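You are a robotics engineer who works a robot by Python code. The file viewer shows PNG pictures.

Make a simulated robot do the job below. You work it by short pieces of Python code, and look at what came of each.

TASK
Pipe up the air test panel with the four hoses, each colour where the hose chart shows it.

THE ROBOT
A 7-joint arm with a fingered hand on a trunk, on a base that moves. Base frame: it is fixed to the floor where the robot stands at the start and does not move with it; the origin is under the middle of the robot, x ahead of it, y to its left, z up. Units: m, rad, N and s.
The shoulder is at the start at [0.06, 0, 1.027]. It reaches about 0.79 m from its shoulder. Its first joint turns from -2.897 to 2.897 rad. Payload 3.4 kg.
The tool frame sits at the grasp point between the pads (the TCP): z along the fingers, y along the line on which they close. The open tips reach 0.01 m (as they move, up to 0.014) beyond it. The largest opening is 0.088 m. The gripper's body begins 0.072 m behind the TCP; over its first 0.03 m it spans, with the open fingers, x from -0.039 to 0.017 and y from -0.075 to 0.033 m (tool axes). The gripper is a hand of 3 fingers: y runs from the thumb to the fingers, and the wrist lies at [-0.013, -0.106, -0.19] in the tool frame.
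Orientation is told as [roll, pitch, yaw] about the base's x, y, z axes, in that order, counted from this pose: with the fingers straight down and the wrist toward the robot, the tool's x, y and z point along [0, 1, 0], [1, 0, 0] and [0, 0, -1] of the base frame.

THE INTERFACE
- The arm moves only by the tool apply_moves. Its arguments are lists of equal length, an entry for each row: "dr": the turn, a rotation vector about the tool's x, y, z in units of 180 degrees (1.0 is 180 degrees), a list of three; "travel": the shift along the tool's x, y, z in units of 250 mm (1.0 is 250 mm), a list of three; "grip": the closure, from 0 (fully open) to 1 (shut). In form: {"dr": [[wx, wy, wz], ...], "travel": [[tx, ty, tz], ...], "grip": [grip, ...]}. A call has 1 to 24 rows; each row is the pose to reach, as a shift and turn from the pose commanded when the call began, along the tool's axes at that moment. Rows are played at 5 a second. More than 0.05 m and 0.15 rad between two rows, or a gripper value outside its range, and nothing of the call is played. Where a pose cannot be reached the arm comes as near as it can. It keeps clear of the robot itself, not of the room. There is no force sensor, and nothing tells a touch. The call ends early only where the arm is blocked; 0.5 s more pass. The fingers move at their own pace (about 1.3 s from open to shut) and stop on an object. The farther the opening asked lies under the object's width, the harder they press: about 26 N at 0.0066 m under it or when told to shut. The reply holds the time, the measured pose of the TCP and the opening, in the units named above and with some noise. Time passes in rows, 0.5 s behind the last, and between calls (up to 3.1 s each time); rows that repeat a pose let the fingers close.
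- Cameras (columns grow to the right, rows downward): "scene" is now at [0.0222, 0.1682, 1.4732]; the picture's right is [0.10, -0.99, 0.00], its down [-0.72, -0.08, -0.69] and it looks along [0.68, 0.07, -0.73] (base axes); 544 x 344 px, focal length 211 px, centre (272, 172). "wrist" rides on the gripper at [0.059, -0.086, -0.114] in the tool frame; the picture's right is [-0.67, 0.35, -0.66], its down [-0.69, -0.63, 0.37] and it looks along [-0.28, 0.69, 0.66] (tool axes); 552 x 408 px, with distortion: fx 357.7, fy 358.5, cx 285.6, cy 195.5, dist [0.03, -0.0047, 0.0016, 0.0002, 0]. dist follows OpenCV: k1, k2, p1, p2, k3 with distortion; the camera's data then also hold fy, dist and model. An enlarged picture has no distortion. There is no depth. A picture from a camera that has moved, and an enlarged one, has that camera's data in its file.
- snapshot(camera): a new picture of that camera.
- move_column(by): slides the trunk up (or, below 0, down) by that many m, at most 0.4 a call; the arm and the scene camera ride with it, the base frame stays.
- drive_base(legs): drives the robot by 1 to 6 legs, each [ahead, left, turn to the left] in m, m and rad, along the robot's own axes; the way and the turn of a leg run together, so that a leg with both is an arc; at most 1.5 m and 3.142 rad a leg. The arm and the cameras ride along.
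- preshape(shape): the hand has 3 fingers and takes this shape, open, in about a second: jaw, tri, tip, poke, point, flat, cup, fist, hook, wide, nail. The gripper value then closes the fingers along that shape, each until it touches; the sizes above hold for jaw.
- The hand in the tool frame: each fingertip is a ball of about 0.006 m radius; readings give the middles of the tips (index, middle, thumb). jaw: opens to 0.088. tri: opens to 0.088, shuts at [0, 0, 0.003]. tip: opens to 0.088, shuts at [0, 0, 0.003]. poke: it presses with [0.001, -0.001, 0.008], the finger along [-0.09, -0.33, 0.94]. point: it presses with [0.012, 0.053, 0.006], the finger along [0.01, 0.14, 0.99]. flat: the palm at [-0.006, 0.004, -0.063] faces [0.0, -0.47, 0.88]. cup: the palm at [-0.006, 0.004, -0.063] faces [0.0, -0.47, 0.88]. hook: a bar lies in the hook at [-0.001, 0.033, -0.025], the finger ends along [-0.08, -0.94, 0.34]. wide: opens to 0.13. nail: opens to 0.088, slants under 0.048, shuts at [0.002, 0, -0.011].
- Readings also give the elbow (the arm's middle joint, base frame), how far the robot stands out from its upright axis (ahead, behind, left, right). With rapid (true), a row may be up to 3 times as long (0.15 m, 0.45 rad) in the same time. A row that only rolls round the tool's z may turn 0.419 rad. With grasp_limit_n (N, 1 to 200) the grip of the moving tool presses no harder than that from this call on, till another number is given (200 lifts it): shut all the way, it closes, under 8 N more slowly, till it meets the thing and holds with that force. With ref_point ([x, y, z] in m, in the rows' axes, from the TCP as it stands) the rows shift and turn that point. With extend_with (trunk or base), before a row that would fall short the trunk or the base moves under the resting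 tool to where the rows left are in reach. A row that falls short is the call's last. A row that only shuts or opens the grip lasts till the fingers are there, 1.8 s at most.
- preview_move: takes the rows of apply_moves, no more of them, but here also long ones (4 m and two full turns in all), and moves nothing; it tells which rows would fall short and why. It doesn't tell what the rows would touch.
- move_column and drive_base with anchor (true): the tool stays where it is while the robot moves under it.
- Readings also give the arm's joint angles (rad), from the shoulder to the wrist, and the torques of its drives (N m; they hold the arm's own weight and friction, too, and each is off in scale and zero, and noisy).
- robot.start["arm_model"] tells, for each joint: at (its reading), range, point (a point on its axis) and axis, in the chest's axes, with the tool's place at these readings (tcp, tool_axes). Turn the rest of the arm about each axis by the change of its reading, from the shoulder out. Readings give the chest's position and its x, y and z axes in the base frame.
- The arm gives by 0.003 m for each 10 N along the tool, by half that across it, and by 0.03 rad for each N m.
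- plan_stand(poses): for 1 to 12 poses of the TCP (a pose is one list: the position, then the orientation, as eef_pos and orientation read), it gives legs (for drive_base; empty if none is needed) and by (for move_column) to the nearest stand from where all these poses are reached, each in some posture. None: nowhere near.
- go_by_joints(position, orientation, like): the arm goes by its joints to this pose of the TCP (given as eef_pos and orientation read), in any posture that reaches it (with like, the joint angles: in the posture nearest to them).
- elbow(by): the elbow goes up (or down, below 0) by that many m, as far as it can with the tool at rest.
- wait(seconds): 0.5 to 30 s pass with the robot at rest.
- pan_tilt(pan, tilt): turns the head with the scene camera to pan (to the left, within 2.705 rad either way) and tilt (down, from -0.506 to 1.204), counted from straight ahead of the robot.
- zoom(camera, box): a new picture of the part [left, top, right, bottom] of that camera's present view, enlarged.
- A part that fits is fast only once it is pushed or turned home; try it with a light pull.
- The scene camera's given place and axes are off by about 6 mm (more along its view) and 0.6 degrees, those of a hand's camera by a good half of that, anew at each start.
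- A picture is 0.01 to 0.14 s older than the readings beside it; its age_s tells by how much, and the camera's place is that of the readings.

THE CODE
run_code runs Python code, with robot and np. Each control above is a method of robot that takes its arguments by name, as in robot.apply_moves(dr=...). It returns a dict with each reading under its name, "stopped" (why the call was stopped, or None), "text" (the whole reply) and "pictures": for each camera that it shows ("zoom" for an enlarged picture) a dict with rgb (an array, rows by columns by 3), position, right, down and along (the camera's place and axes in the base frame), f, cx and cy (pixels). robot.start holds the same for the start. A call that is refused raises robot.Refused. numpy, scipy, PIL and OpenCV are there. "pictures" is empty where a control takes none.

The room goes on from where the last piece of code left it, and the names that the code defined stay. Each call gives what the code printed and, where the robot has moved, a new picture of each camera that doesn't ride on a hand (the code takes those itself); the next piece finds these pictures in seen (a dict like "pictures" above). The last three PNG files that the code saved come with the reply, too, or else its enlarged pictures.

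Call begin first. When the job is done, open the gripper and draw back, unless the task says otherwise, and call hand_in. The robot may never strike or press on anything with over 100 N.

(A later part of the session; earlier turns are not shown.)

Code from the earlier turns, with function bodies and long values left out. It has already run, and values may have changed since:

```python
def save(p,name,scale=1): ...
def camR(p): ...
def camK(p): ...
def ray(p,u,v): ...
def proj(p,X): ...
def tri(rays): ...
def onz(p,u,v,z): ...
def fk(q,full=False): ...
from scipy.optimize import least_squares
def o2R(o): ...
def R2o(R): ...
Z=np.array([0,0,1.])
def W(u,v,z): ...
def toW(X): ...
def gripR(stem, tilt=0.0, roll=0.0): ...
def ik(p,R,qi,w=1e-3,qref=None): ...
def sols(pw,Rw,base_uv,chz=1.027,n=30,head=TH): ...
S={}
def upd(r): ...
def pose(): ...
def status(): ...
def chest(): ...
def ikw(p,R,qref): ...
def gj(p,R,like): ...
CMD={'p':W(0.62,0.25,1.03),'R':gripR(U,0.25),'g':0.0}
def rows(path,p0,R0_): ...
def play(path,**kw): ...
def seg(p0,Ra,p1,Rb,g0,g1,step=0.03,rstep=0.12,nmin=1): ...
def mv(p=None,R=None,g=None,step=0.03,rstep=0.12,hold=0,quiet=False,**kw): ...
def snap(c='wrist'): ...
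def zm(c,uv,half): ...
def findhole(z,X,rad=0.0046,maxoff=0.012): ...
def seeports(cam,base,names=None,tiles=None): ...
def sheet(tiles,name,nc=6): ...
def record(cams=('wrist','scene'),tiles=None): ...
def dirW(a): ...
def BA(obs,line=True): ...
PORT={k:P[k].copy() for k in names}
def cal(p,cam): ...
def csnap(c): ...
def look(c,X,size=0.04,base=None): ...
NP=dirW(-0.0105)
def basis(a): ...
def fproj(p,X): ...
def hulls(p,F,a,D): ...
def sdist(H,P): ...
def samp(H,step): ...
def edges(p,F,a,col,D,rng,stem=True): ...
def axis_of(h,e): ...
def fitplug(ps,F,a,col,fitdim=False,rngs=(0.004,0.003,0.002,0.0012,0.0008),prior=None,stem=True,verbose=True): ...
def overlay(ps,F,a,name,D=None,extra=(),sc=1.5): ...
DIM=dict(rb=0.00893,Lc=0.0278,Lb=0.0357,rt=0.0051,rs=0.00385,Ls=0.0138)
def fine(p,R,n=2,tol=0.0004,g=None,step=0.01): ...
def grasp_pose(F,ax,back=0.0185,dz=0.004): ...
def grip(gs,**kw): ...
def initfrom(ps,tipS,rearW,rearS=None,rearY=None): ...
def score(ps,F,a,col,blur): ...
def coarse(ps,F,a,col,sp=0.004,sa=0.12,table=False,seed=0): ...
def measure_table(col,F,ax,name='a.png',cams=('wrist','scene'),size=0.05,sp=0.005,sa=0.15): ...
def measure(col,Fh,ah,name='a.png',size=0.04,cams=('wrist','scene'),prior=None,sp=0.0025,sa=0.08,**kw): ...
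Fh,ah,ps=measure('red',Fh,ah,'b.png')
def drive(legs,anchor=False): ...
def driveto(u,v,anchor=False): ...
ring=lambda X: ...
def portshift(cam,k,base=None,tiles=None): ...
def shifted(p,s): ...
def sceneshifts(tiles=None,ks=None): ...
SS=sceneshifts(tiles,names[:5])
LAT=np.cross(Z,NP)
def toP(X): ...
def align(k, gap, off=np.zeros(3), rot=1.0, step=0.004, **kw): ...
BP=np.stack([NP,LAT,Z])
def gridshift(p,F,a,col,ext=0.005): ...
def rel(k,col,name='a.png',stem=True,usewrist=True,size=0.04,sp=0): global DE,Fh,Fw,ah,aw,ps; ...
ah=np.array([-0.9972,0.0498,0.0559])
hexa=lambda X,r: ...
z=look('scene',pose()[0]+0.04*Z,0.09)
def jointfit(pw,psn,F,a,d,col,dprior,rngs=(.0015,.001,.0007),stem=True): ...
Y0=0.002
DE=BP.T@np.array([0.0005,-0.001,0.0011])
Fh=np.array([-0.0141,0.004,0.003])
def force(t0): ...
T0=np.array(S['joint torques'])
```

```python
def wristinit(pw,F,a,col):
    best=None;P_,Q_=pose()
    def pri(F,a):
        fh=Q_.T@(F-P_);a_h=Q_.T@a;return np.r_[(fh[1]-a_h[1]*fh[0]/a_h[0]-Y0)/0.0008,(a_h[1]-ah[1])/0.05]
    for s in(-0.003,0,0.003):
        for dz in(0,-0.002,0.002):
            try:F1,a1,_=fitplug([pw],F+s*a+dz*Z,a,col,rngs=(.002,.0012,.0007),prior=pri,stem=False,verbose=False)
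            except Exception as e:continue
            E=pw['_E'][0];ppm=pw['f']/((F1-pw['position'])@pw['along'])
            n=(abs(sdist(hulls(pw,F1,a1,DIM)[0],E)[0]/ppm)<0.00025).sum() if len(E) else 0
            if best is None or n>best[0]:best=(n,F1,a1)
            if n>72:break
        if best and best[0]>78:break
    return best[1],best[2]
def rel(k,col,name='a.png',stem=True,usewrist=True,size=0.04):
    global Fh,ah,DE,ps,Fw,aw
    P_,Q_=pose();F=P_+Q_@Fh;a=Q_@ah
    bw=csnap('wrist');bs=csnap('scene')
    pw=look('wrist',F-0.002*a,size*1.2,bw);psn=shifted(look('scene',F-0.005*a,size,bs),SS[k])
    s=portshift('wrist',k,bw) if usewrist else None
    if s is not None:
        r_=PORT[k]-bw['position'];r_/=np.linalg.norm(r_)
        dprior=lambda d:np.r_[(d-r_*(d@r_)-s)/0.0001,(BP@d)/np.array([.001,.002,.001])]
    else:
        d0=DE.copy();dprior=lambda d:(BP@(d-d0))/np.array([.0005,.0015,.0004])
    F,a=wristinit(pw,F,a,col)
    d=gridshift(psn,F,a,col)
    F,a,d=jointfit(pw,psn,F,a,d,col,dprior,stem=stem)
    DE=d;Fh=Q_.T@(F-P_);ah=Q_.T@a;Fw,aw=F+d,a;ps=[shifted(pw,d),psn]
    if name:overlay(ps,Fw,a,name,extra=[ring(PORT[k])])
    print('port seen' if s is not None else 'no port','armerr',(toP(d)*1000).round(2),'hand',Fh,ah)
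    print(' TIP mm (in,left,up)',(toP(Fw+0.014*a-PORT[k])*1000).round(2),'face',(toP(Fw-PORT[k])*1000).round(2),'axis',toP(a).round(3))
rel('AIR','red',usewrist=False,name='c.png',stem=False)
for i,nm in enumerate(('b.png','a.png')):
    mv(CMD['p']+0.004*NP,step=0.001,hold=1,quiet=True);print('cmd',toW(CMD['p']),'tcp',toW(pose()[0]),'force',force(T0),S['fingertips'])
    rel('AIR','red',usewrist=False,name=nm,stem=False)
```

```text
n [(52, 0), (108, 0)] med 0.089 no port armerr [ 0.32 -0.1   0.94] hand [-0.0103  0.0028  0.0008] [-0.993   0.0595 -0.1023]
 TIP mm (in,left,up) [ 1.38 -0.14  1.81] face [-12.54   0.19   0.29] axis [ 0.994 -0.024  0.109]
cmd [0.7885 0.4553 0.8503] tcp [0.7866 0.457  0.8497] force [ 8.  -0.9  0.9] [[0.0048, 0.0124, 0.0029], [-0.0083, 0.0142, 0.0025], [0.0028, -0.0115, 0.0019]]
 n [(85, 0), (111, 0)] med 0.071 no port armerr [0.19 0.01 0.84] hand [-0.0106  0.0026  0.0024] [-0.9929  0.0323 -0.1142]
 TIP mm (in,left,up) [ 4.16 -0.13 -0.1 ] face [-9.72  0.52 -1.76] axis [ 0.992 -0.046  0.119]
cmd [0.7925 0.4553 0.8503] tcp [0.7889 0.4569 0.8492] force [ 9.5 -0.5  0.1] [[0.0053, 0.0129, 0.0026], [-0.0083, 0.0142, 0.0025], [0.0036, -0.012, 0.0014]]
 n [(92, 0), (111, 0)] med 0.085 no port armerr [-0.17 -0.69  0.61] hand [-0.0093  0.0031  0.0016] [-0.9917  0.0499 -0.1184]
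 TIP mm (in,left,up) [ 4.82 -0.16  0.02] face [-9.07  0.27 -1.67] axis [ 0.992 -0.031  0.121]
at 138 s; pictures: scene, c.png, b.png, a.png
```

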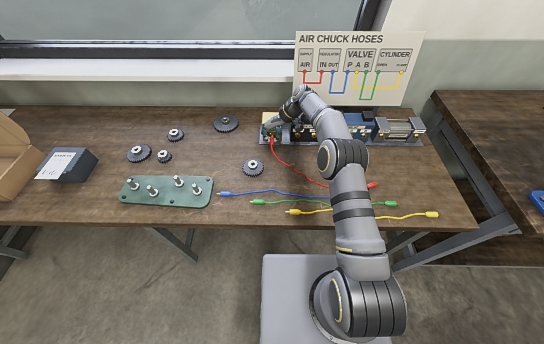

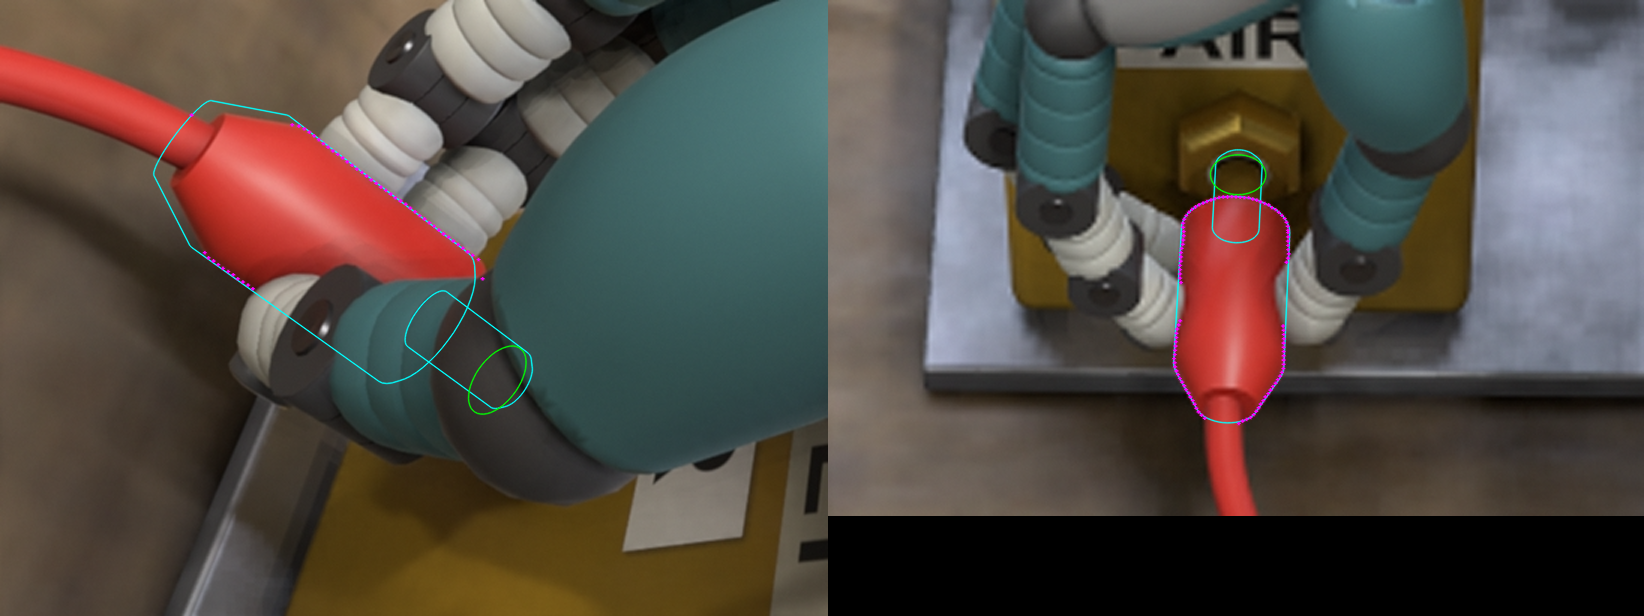

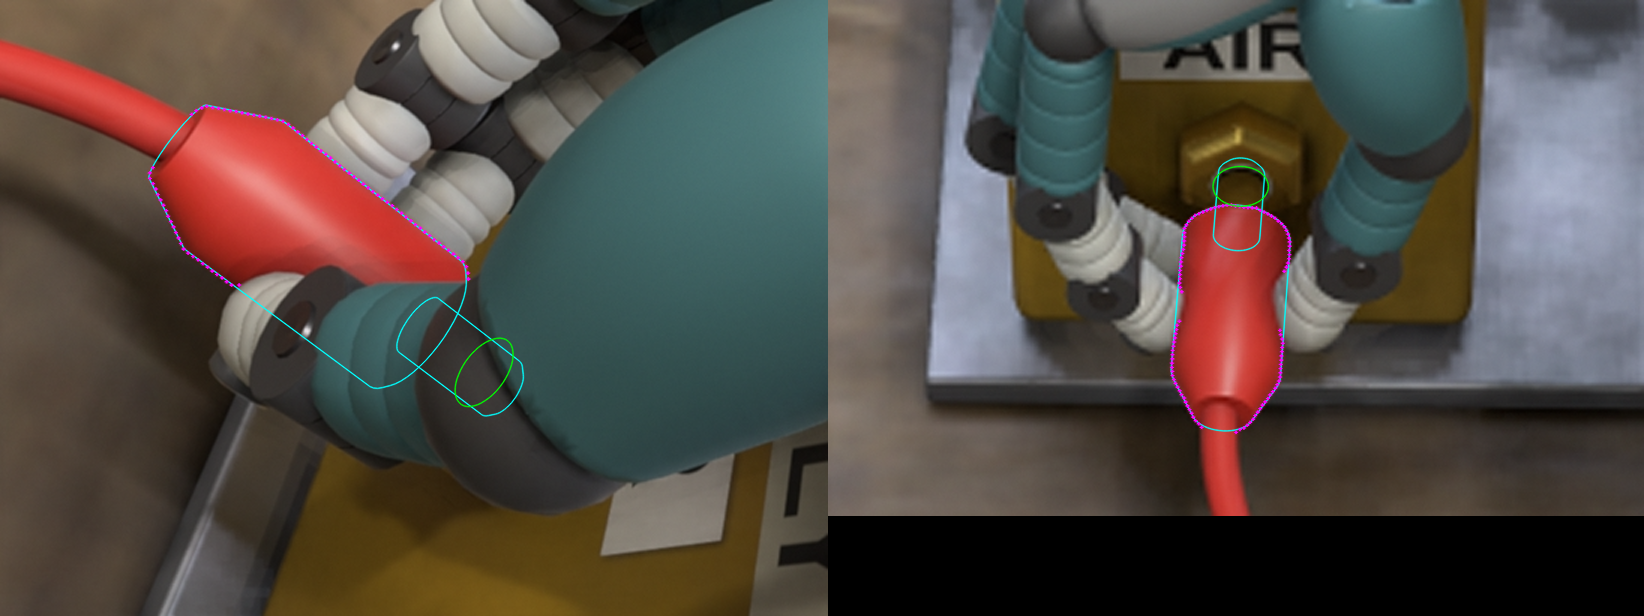

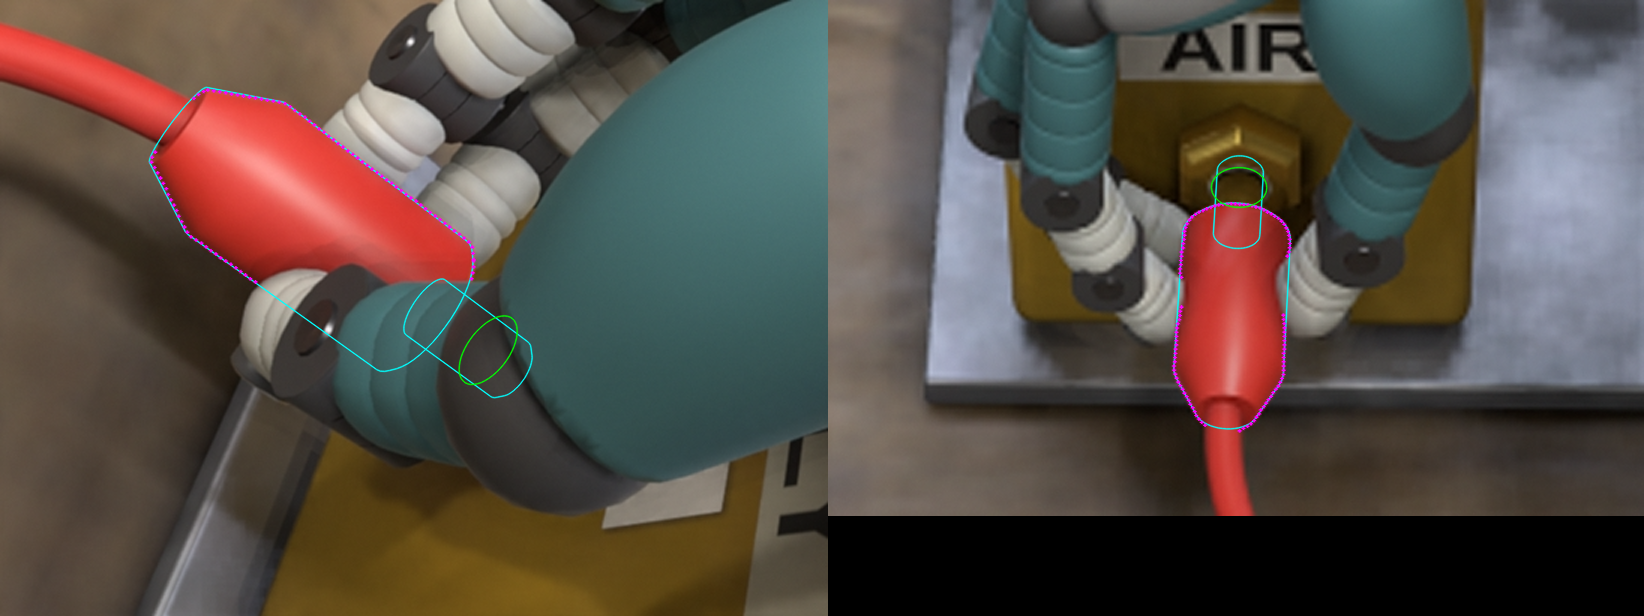

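```python
mv(CMD['p']+0.003*Z-0.0006*LAT-0.0005*NP,step=0.001,hold=1,quiet=True);print('cmd',toW(CMD['p']),'tcp',toW(pose()[0]),'force',force(T0),S['fingertips'])
rel('AIR','red',usewrist=False,name='a.png',stem=False)
```

```text
cmd [0.792  0.4547 0.8533] tcp [0.7906 0.4547 0.8527] force [ 5.1 -0.2  1.8] [[0.0061, 0.0117, 0.0033], [-0.0086, 0.015, 0.0036], [-0.0001, -0.0126, 0.0024]]
 n [(97, 0), (110, 0)] med 0.061 no port armerr [-0.07  0.1   0.66] hand [-0.0093  0.0034  0.0041] [-0.9916  0.1217 -0.0449]
 TIP mm (in,left,up) [ 6.8  -0.26  0.07] face [-7.17 -0.79 -0.61] axis [0.998 0.038 0.049]
at 139 s; pictures: scene, a.png
```

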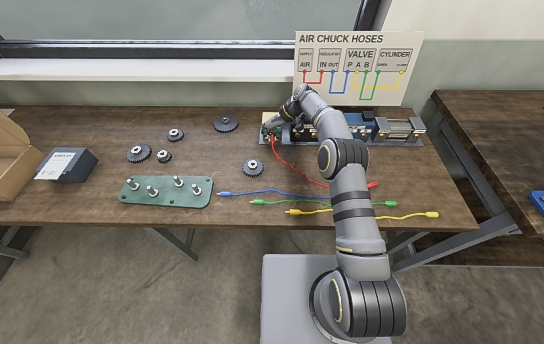

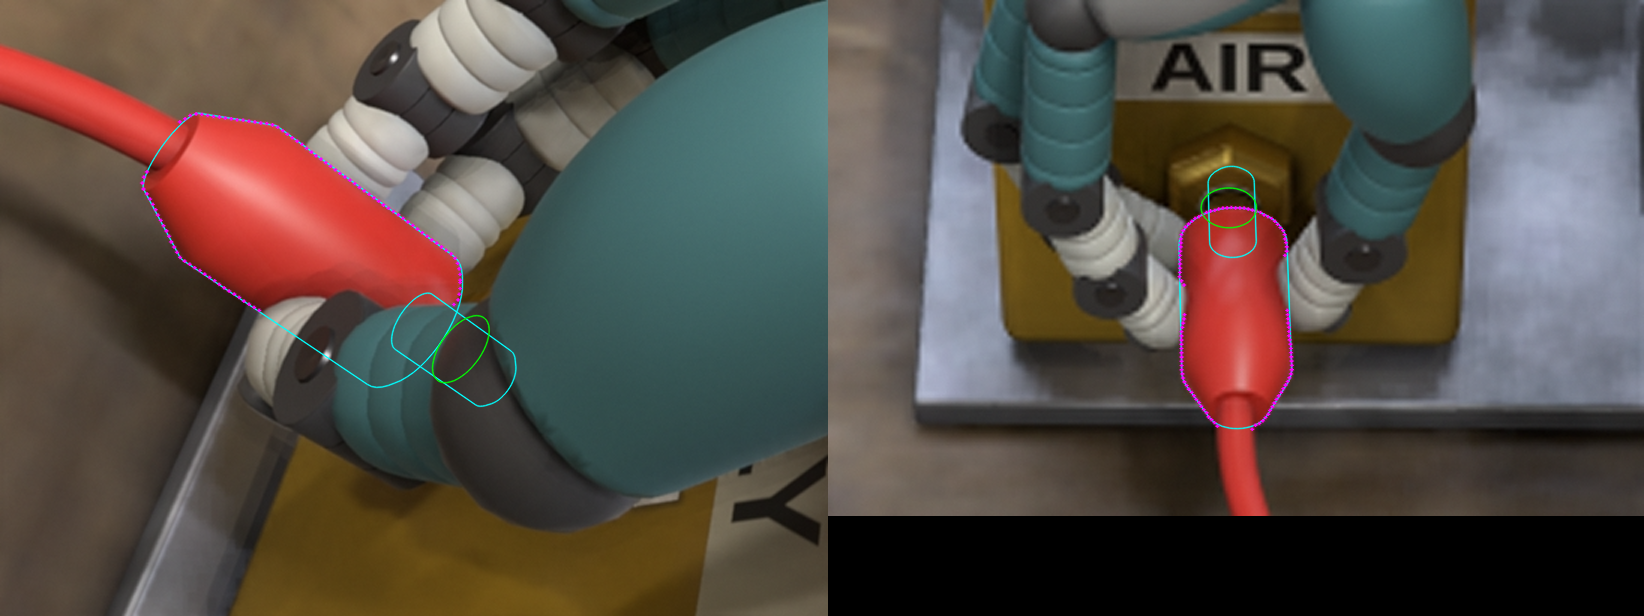

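```python
def seated(k,col,F=None,a=None,name='a.png',cams=('wrist','scene'),size=0.04):
    # plug known to be in the hole: fit depth and angle
    global Fw,aw
    F=Fw if F is None else F;a=aw if a is None else a
    ps=[shifted(look(c,F-0.008*a,size),DE if c=='wrist' else SS[k]) for c in cams]
    def pri(F,a):
        X=F+a*((PORT[k]-F)@NP+0.001)/(a@NP)-PORT[k];return np.array([X@LAT,X@Z])/0.0003
    cand=[F+s*a for s in np.arange(-0.006,0.0061,0.001)]
    F=cand[int(np.argmax([score(ps,f,a,col,0.0005) for f in cand]))]
    F,a,_=fitplug(ps,F,a,col,rngs=(.002,.0012,.0007),prior=pri,stem=False,verbose=False)
    if name:overlay(ps,F,a,name,extra=[ring(PORT[k])])
    Fw,aw=F,a;print(' SEATED face',(toP(F-PORT[k])*1000).round(2),'axis',toP(a).round(3),[len(p['_E'][0]) for p in ps])
    return toP(F-PORT[k])[0]
mv(CMD['p']-0.001*NP+0.0005*LAT,quiet=True)
grip([0.8,0.75,0.7,0.7,0.7])
seated('AIR','red')
```

```text
w 0.0263 [[0.0041, 0.0188, 0.0029], [-0.0089, 0.0188, 0.0035], [0.0006, -0.0194, 0.0029]]
 SEATED face [-7.33 -0.3   0.01] axis [0.999 0.041 0.002] [118, 123]
at 142 s; pictures: scene, a.png
```

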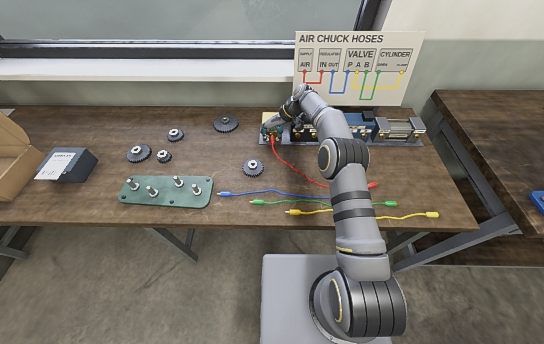

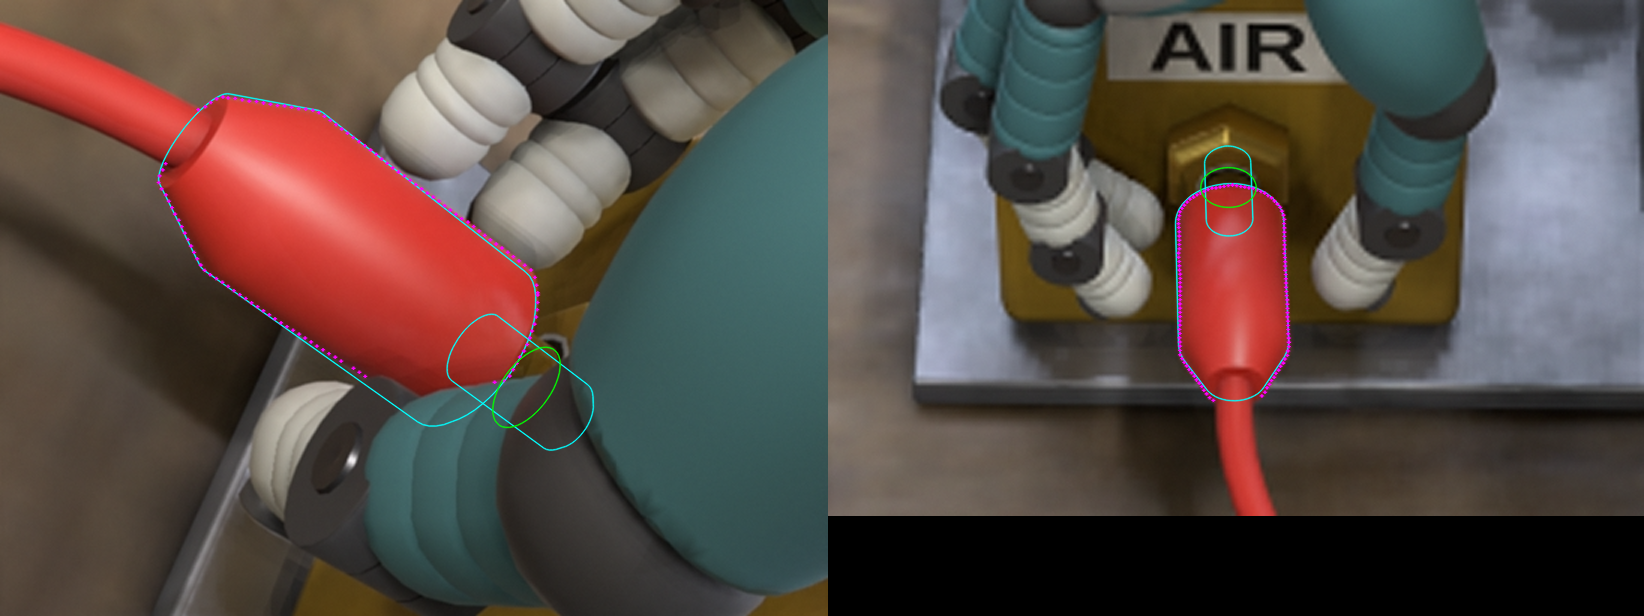

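```python
def regrip_pose(F,back=0.021,tilt=0.12):
    R=gripR(NP,tilt);return F-DE-back*NP+0.003*Z-0.002*LAT,R
p,R=regrip_pose(Fw);fine(p,R,step=0.003,n=1,tol=0.0007)
T0=np.array(S['joint torques'])
grip([0.76,0.8,1,1],grasp_limit_n=15)
P_,Q_=pose();Fh=Q_.T@(Fw-DE-P_);ah=Q_.T@aw
rel('AIR','red',usewrist=False,name='c.png',stem=False)
for i,nm in enumerate(('b.png','b.png','a.png')):
    mv(CMD['p']+0.004*NP,step=0.001,hold=1,quiet=True);print('cmd',toW(CMD['p']),'tcp',toW(pose()[0]),'force',force(T0),S['fingertips'])
    rel('AIR','red',usewrist=False,name=nm,stem=False)
```

```text
t 144.0 tcpW [0.7777 0.4562 0.8517] ori [-0.12, -0.006, 1.764] w 0.0263 q [0.035, 1.009, 0.276, 1.016, 0.483, 1.005, -1.744] baseW [0.1782 0.2883] 0.201
  err [-1.2871  0.2592 -0.5456] [0.0059 0.0011 0.0037]
w 0.0167 [[0.0044, 0.0128, 0.0034], [-0.0087, 0.0147, 0.0025], [-0.0002, -0.0111, 0.0007]]
 n [(61, 0), (92, 0)] med 0.063 no port armerr [-0.23 -0.02  0.56] hand [-0.0225  0.0023  0.0059] [-0.9968  0.0045  0.0799]
 TIP mm (in,left,up) [ 7.24  0.07 -0.3 ] face [-6.74 -0.01 -0.86] axis [0.999 0.006 0.04 ]
cmd [0.7818 0.455  0.852 ] tcp [0.7817 0.4554 0.8523] force [ 7.2  0.3 -0.5] [[0.0055, 0.0133, 0.0035], [-0.0098, 0.0131, 0.0025], [0.0015, -0.011, 0.0013]]
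 n [(62, 0), (91, 0)] med 0.091 no port armerr [-0.41  0.58  0.45] hand [-0.0179  0.0024  0.005 ] [-0.9946 -0.0059  0.1032]
 TIP mm (in,left,up) [6.28 0.13 0.11] face [-7.72  0.14 -0.06] axis [ 1.    -0.001  0.012]
cmd [0.7858 0.455  0.852 ] tcp [0.7821 0.4566 0.8516] force [13.   0.1 -0.8] [[0.0055, 0.0133, 0.0035], [-0.0091, 0.0128, 0.0019], [0.0015, -0.011, 0.0013]]
 n [(63, 0), (93, 0)] med 0.106 no port armerr [-0.65  0.08  0.29] hand [-0.0174  0.0017  0.0035] [-0.9957 -0.0311  0.0867]
 TIP mm (in,left,up) [ 5.79 -0.1   0.9 ] face [-8.2   0.25  0.53] axis [ 0.999 -0.026  0.027]
cmd [0.7898 0.4549 0.852 ] tcp [0.7863 0.4576 0.851 ] force [17.   2.  -2.2] [[0.0055, 0.0133, 0.0035], [-0.0091, 0.0128, 0.0019], [0.0029, -0.011, 0.0019]]
 n [(67, 0), (95, 0)] med 0.059 no port armerr [-0.7  -0.76  0.26] hand [-0.016   0.0015  0.0032] [-0.9963 -0.0259  0.0821]
 TIP mm (in,left,up) [ 8.55 -0.17  0.49] face [-5.44  0.14  0.02] axis [ 0.999 -0.022  0.034]
at 150 s; pictures: scene, c.png, b.png, a.png
```

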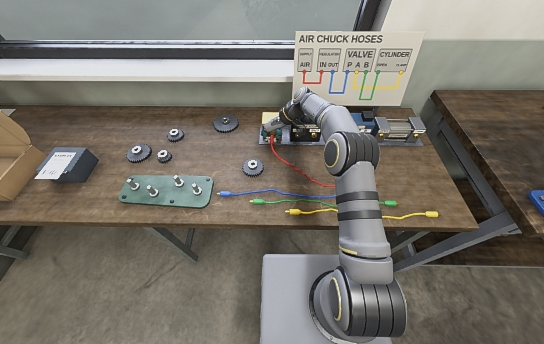

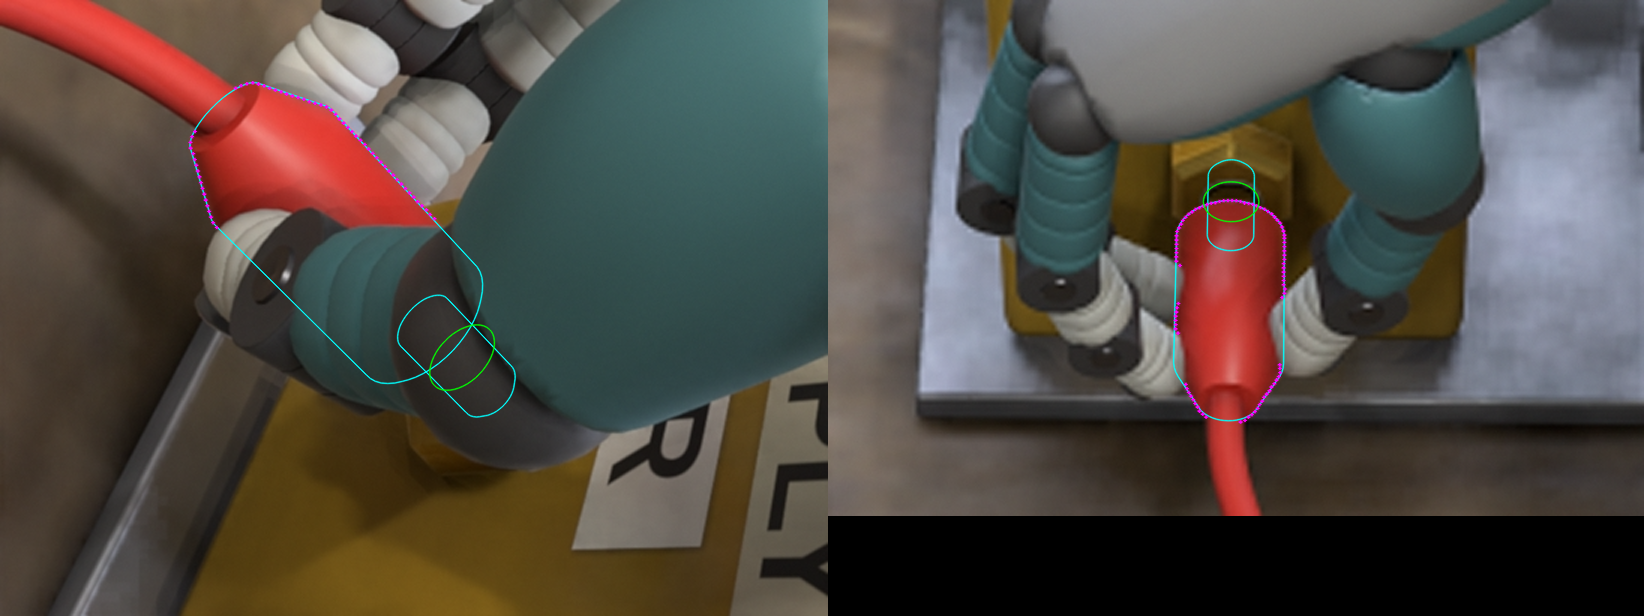

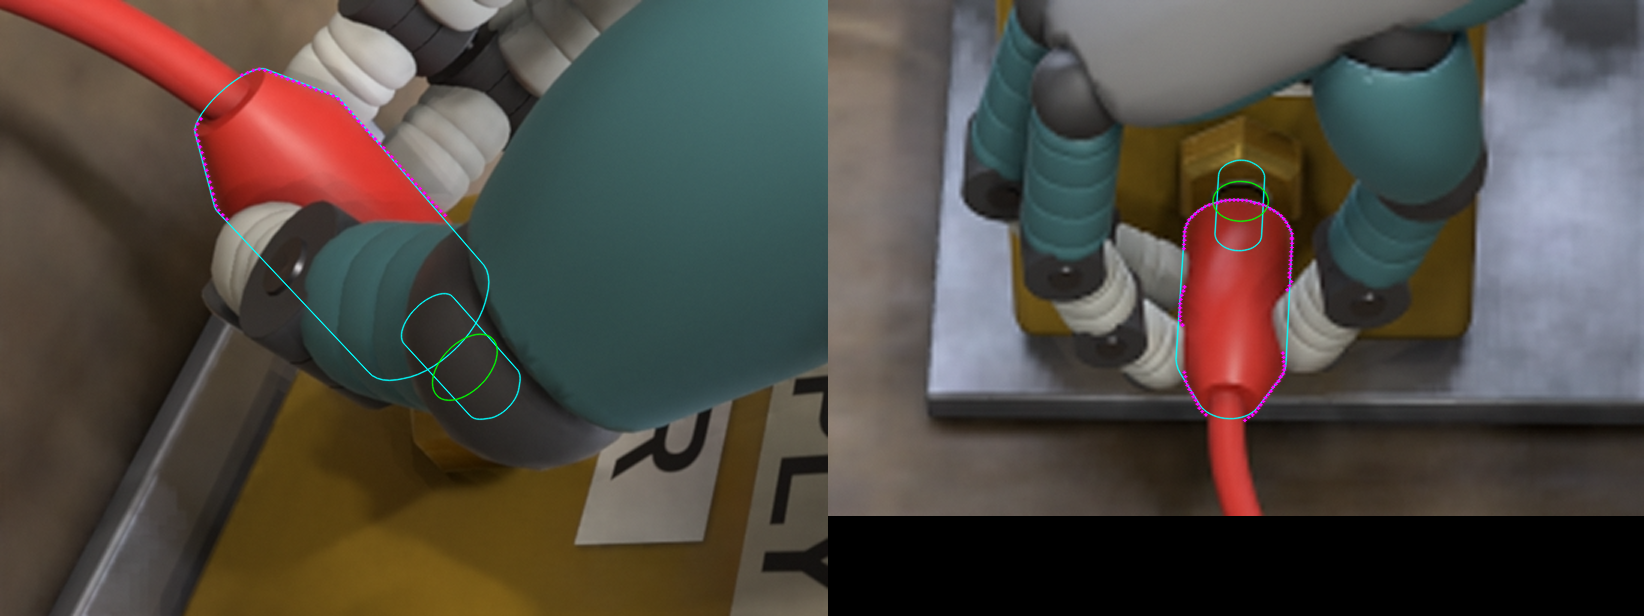

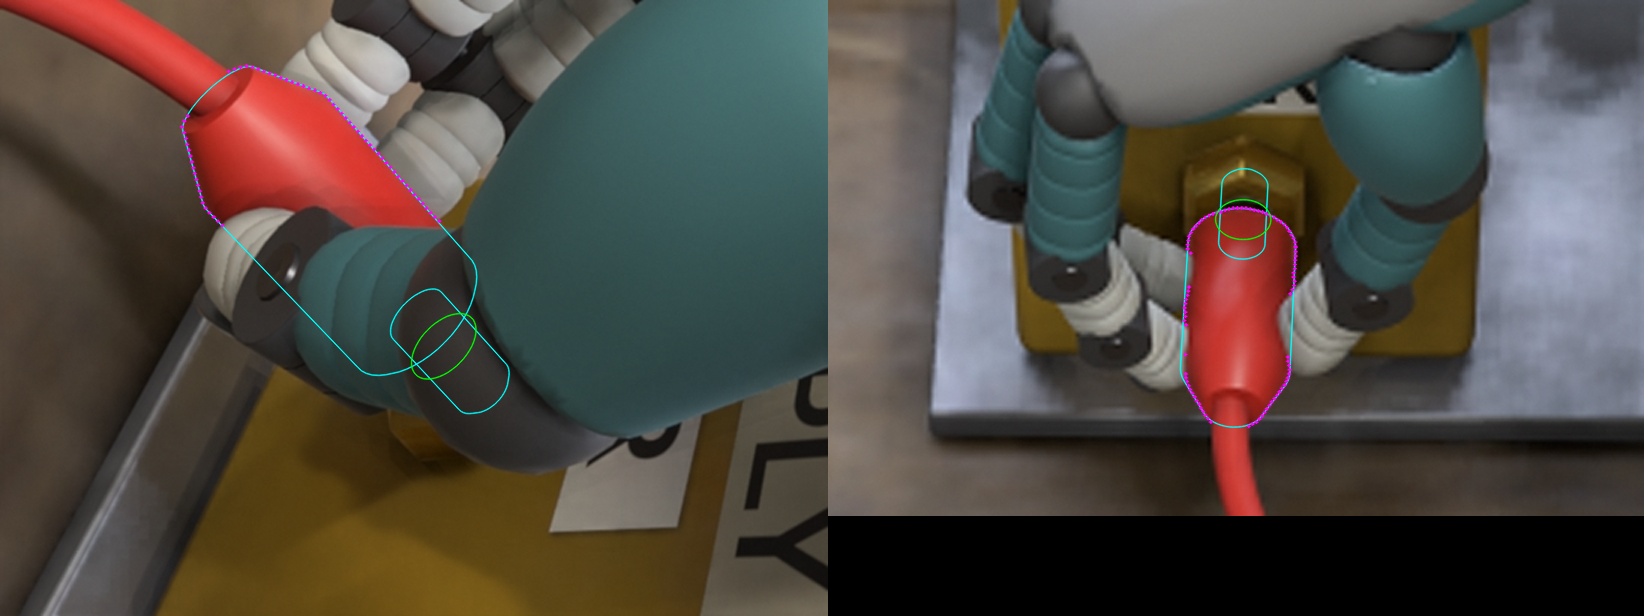

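```python
for i,nm in enumerate(('c.png','b.png','a.png')):
    mv(CMD['p']+0.003*NP,step=0.001,hold=1,quiet=True);f=force(T0);print('cmd',toW(CMD['p']),'tcp',toW(pose()[0]),'force',f,S['fingertips'])
    rel('AIR','red',usewrist=False,name=nm,stem=False)
    if f[0]>32:break
```

```text
cmd [0.7928 0.4549 0.852 ] tcp [0.7878 0.4563 0.8516] force [16.8  1.4 -1.3] [[0.0055, 0.0133, 0.0035], [-0.0091, 0.0128, 0.0019], [0.0022, -0.0112, 0.0021]]
 n [(71, 0), (100, 0)] med 0.092 no port armerr [-0.43  0.26  0.42] hand [-0.0141  0.0017  0.0034] [-0.9963 -0.0205  0.0836]
 TIP mm (in,left,up) [ 8.43 -0.16  0.88] face [-5.56  0.08  0.43] axis [ 0.999 -0.017  0.032]
cmd [0.7958 0.4549 0.852 ] tcp [0.7909 0.4564 0.8518] force [17.3  0.8 -2.2] [[0.0055, 0.0133, 0.0035], [-0.0091, 0.0128, 0.0019], [0.0008, -0.011, 0.0025]]
 n [(83, 0), (104, 0)] med 0.075 no port armerr [-0.5  -0.18  0.36] hand [-0.0123  0.002   0.0042] [-0.9962 -0.0128  0.0856]
 TIP mm (in,left,up) [ 9.84 -0.06 -0.08] face [-4.15  0.07 -0.5 ] axis [ 1.    -0.009  0.03 ]
cmd [0.7988 0.4548 0.852 ] tcp [0.7941 0.4561 0.8519] force [17.2  1.7 -0.3] [[0.0055, 0.0133, 0.0035], [-0.0088, 0.013, 0.0017], [0.0008, -0.011, 0.0025]]
 n [(93, 0), (106, 0)] med 0.094 no port armerr [-0.67 -0.4   0.24] hand [-0.0086  0.0024  0.0028] [-0.9952 -0.008   0.0979]
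 TIP mm (in,left,up) [ 9.05 -0.11  0.77] face [-4.94 -0.02  0.52] axis [ 1.    -0.006  0.018]
at 153 s; pictures: scene, c.png, b.png, a.png
```

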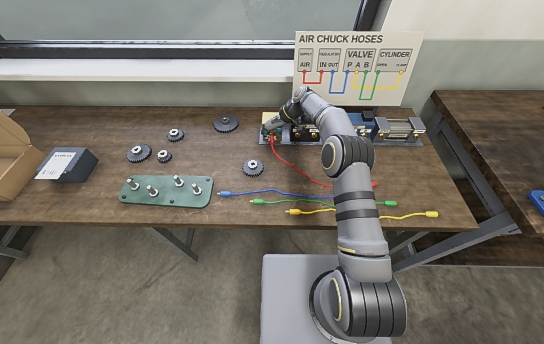

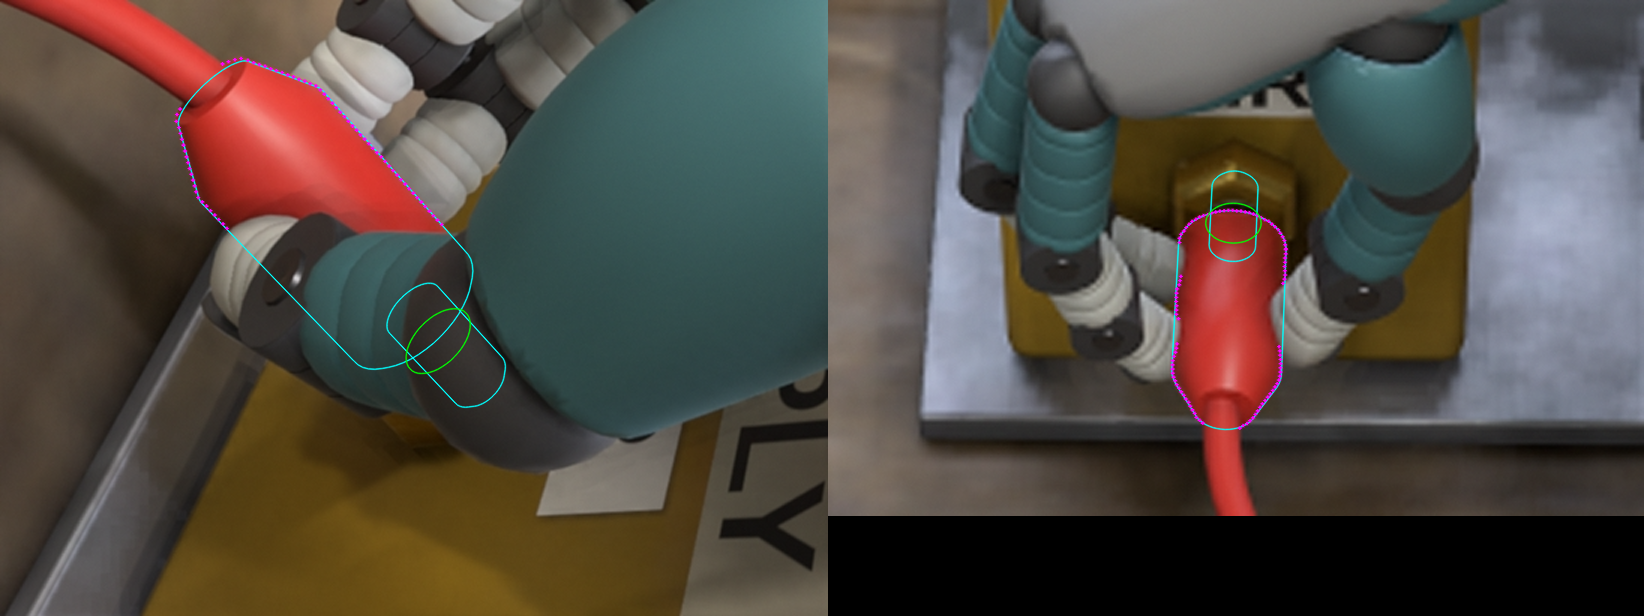

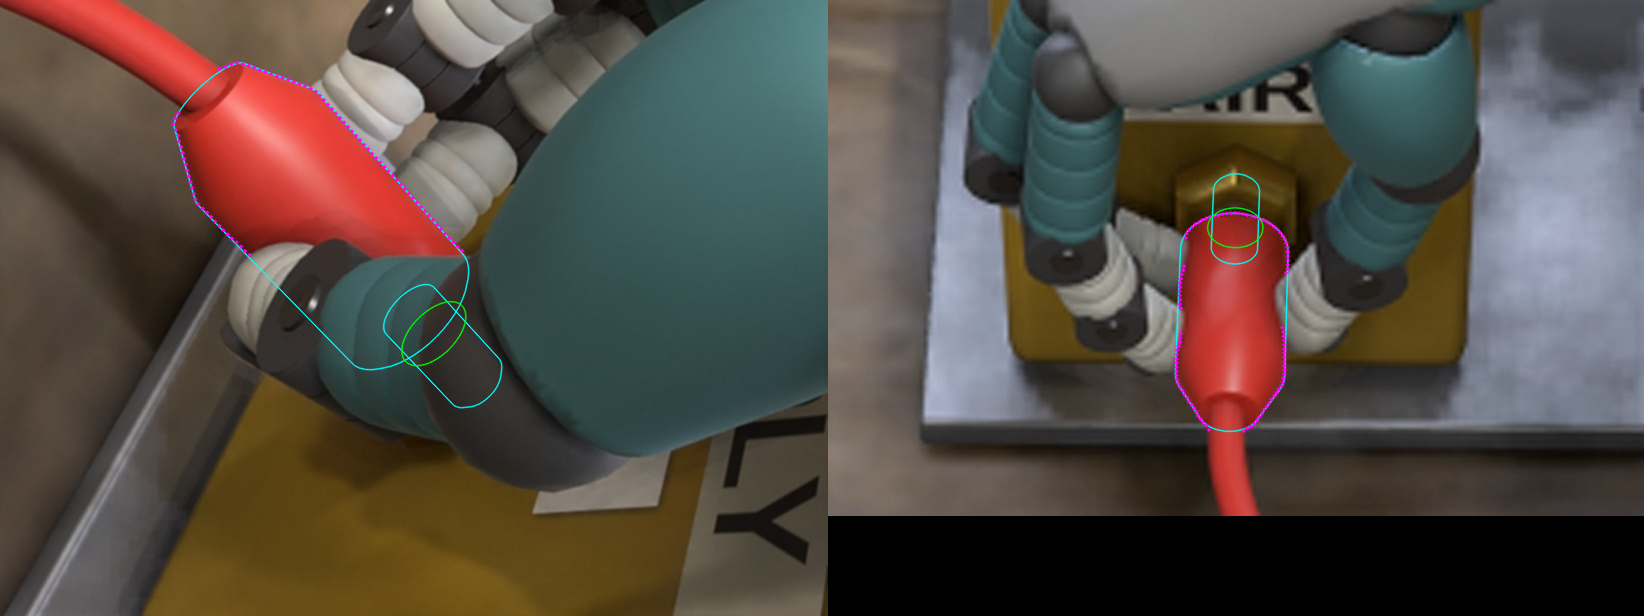

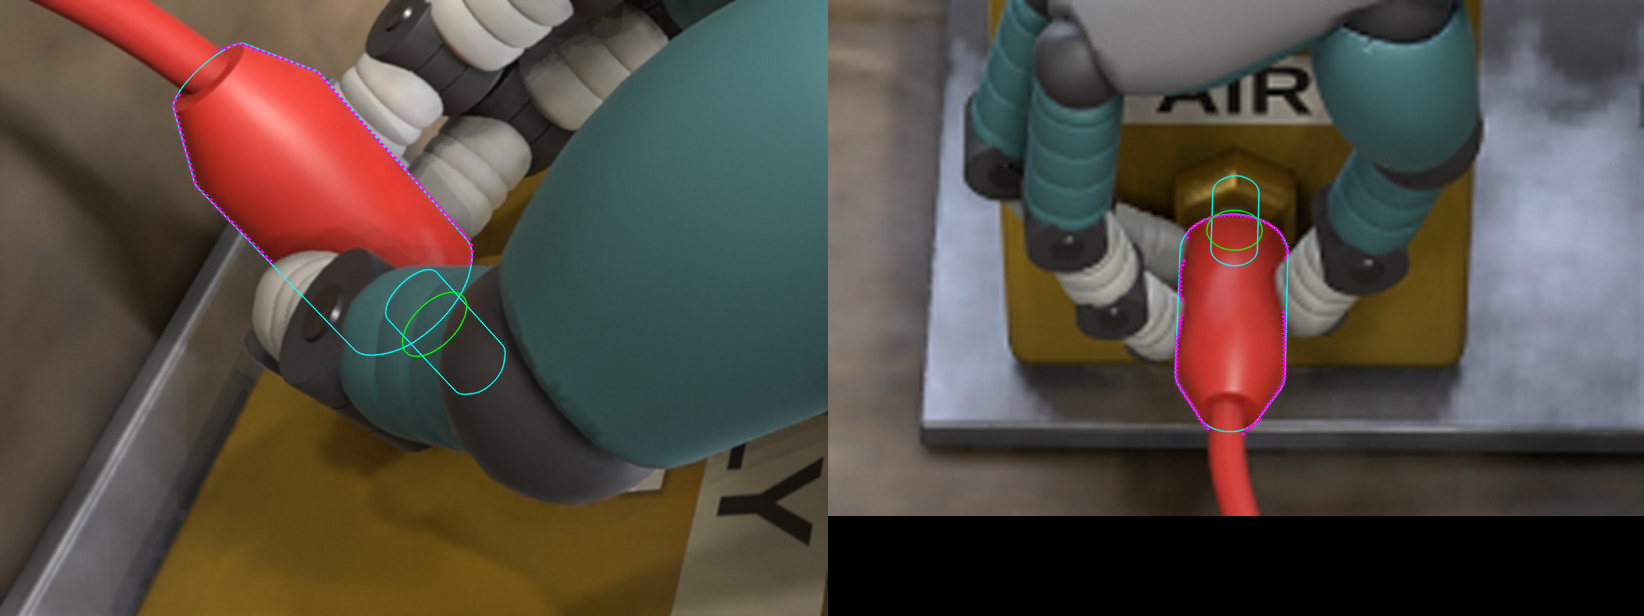

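```python
mv(CMD['p']-0.004*NP,quiet=True)
grip([0.8,0.75,0.7,0.7,0.7])
seated('AIR','red',name='c.png')
p,R=regrip_pose(Fw,back=0.024);fine(p,R,step=0.003,n=1,tol=0.0007)
T0=np.array(S['joint torques'])
grip([0.76,0.8,0.9,1,1],grasp_limit_n=200)
P_,Q_=pose();Fh=Q_.T@(Fw-DE-P_);ah=Q_.T@aw
for i,(nm,d) in enumerate((('b.png',.006),('b.png',.004),('a.png',.004))):
    mv(CMD['p']+d*NP,step=0.0015,hold=1,quiet=True);f=force(T0);print('cmd',toW(CMD['p']),'tcp',toW(pose()[0]),'force',f,S['fingertips'])
    rel('AIR','red',usewrist=False,name=nm,stem=False)
    if f[0]>35:break
```

```text
w 0.0256 [[0.0051, 0.0182, 0.0025], [-0.009, 0.019, 0.0032], [-0.0002, -0.0201, 0.0029]]
 SEATED face [-3.55 -0.18 -0.37] axis [0.998 0.026 0.063] [84, 127]
t 157.9 tcpW [0.78   0.4569 0.8523] ori [-0.114, -0.005, 1.758] w 0.0255 q [0.031, 1.021, 0.274, 0.988, 0.475, 1.019, -1.726] baseW [0.1782 0.2883] 0.201
  err [-0.3693  0.4134  0.0147] [ 0.0038  0.0068 -0.0023]
w 0.0143 [[0.0051, 0.0119, 0.0032], [-0.0089, 0.0132, 0.003], [0.0, -0.0109, 0.0008]]
cmd [0.7855 0.4554 0.8533] tcp [0.7821 0.4571 0.8519] force [12.7  1.9 -1.2] [[0.0062, 0.013, 0.0033], [-0.0089, 0.0132, 0.003], [0.0018, -0.0098, 0.0004]]
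 n [(56, 0), (86, 0)] med 0.06 no port armerr [-0.47  0.37  0.36] hand [-0.0214  0.0011  0.0049] [-0.9937 -0.0416  0.1038]
 TIP mm (in,left,up) [10.17 -0.26  0.09] face [-3.82  0.32 -0.06] axis [ 0.999 -0.041  0.011]
cmd [0.7895 0.4553 0.8533] tcp [0.7828 0.457  0.8532] force [17.6  2.1 -1.5] [[0.0072, 0.0133, 0.0029], [-0.0089, 0.0132, 0.003], [0.0034, -0.0106, 0.0013]]
 n [(56, 0), (86, 0)] med 0.069 no port armerr [-0.5   0.27  0.34] hand [-0.0185  0.0013  0.0033] [-0.9904 -0.0422  0.1319]
 TIP mm (in,left,up) [ 7.7  -0.23  2.19] face [-6.28  0.32  2.46] axis [ 0.999 -0.039 -0.02 ]
cmd [0.7935 0.4553 0.8533] tcp [0.7876 0.4582 0.8533] force [18.8  2.  -1. ] [[0.0072, 0.0133, 0.0029], [-0.0089, 0.0132, 0.003], [0.0047, -0.0096, 0.0007]]
 n [(55, 0), (86, 0)] med 0.099 no port armerr [-0.35 -0.4   0.43] hand [-0.0174  0.0007  0.0058] [-0.9937 -0.0557  0.0977]
 TIP mm (in,left,up) [11.9  -0.44  0.1 ] face [-2.08  0.27 -0.04] axis [ 0.999 -0.051  0.01 ]
at 163 s; pictures: scene, c.png, b.png, a.png
```

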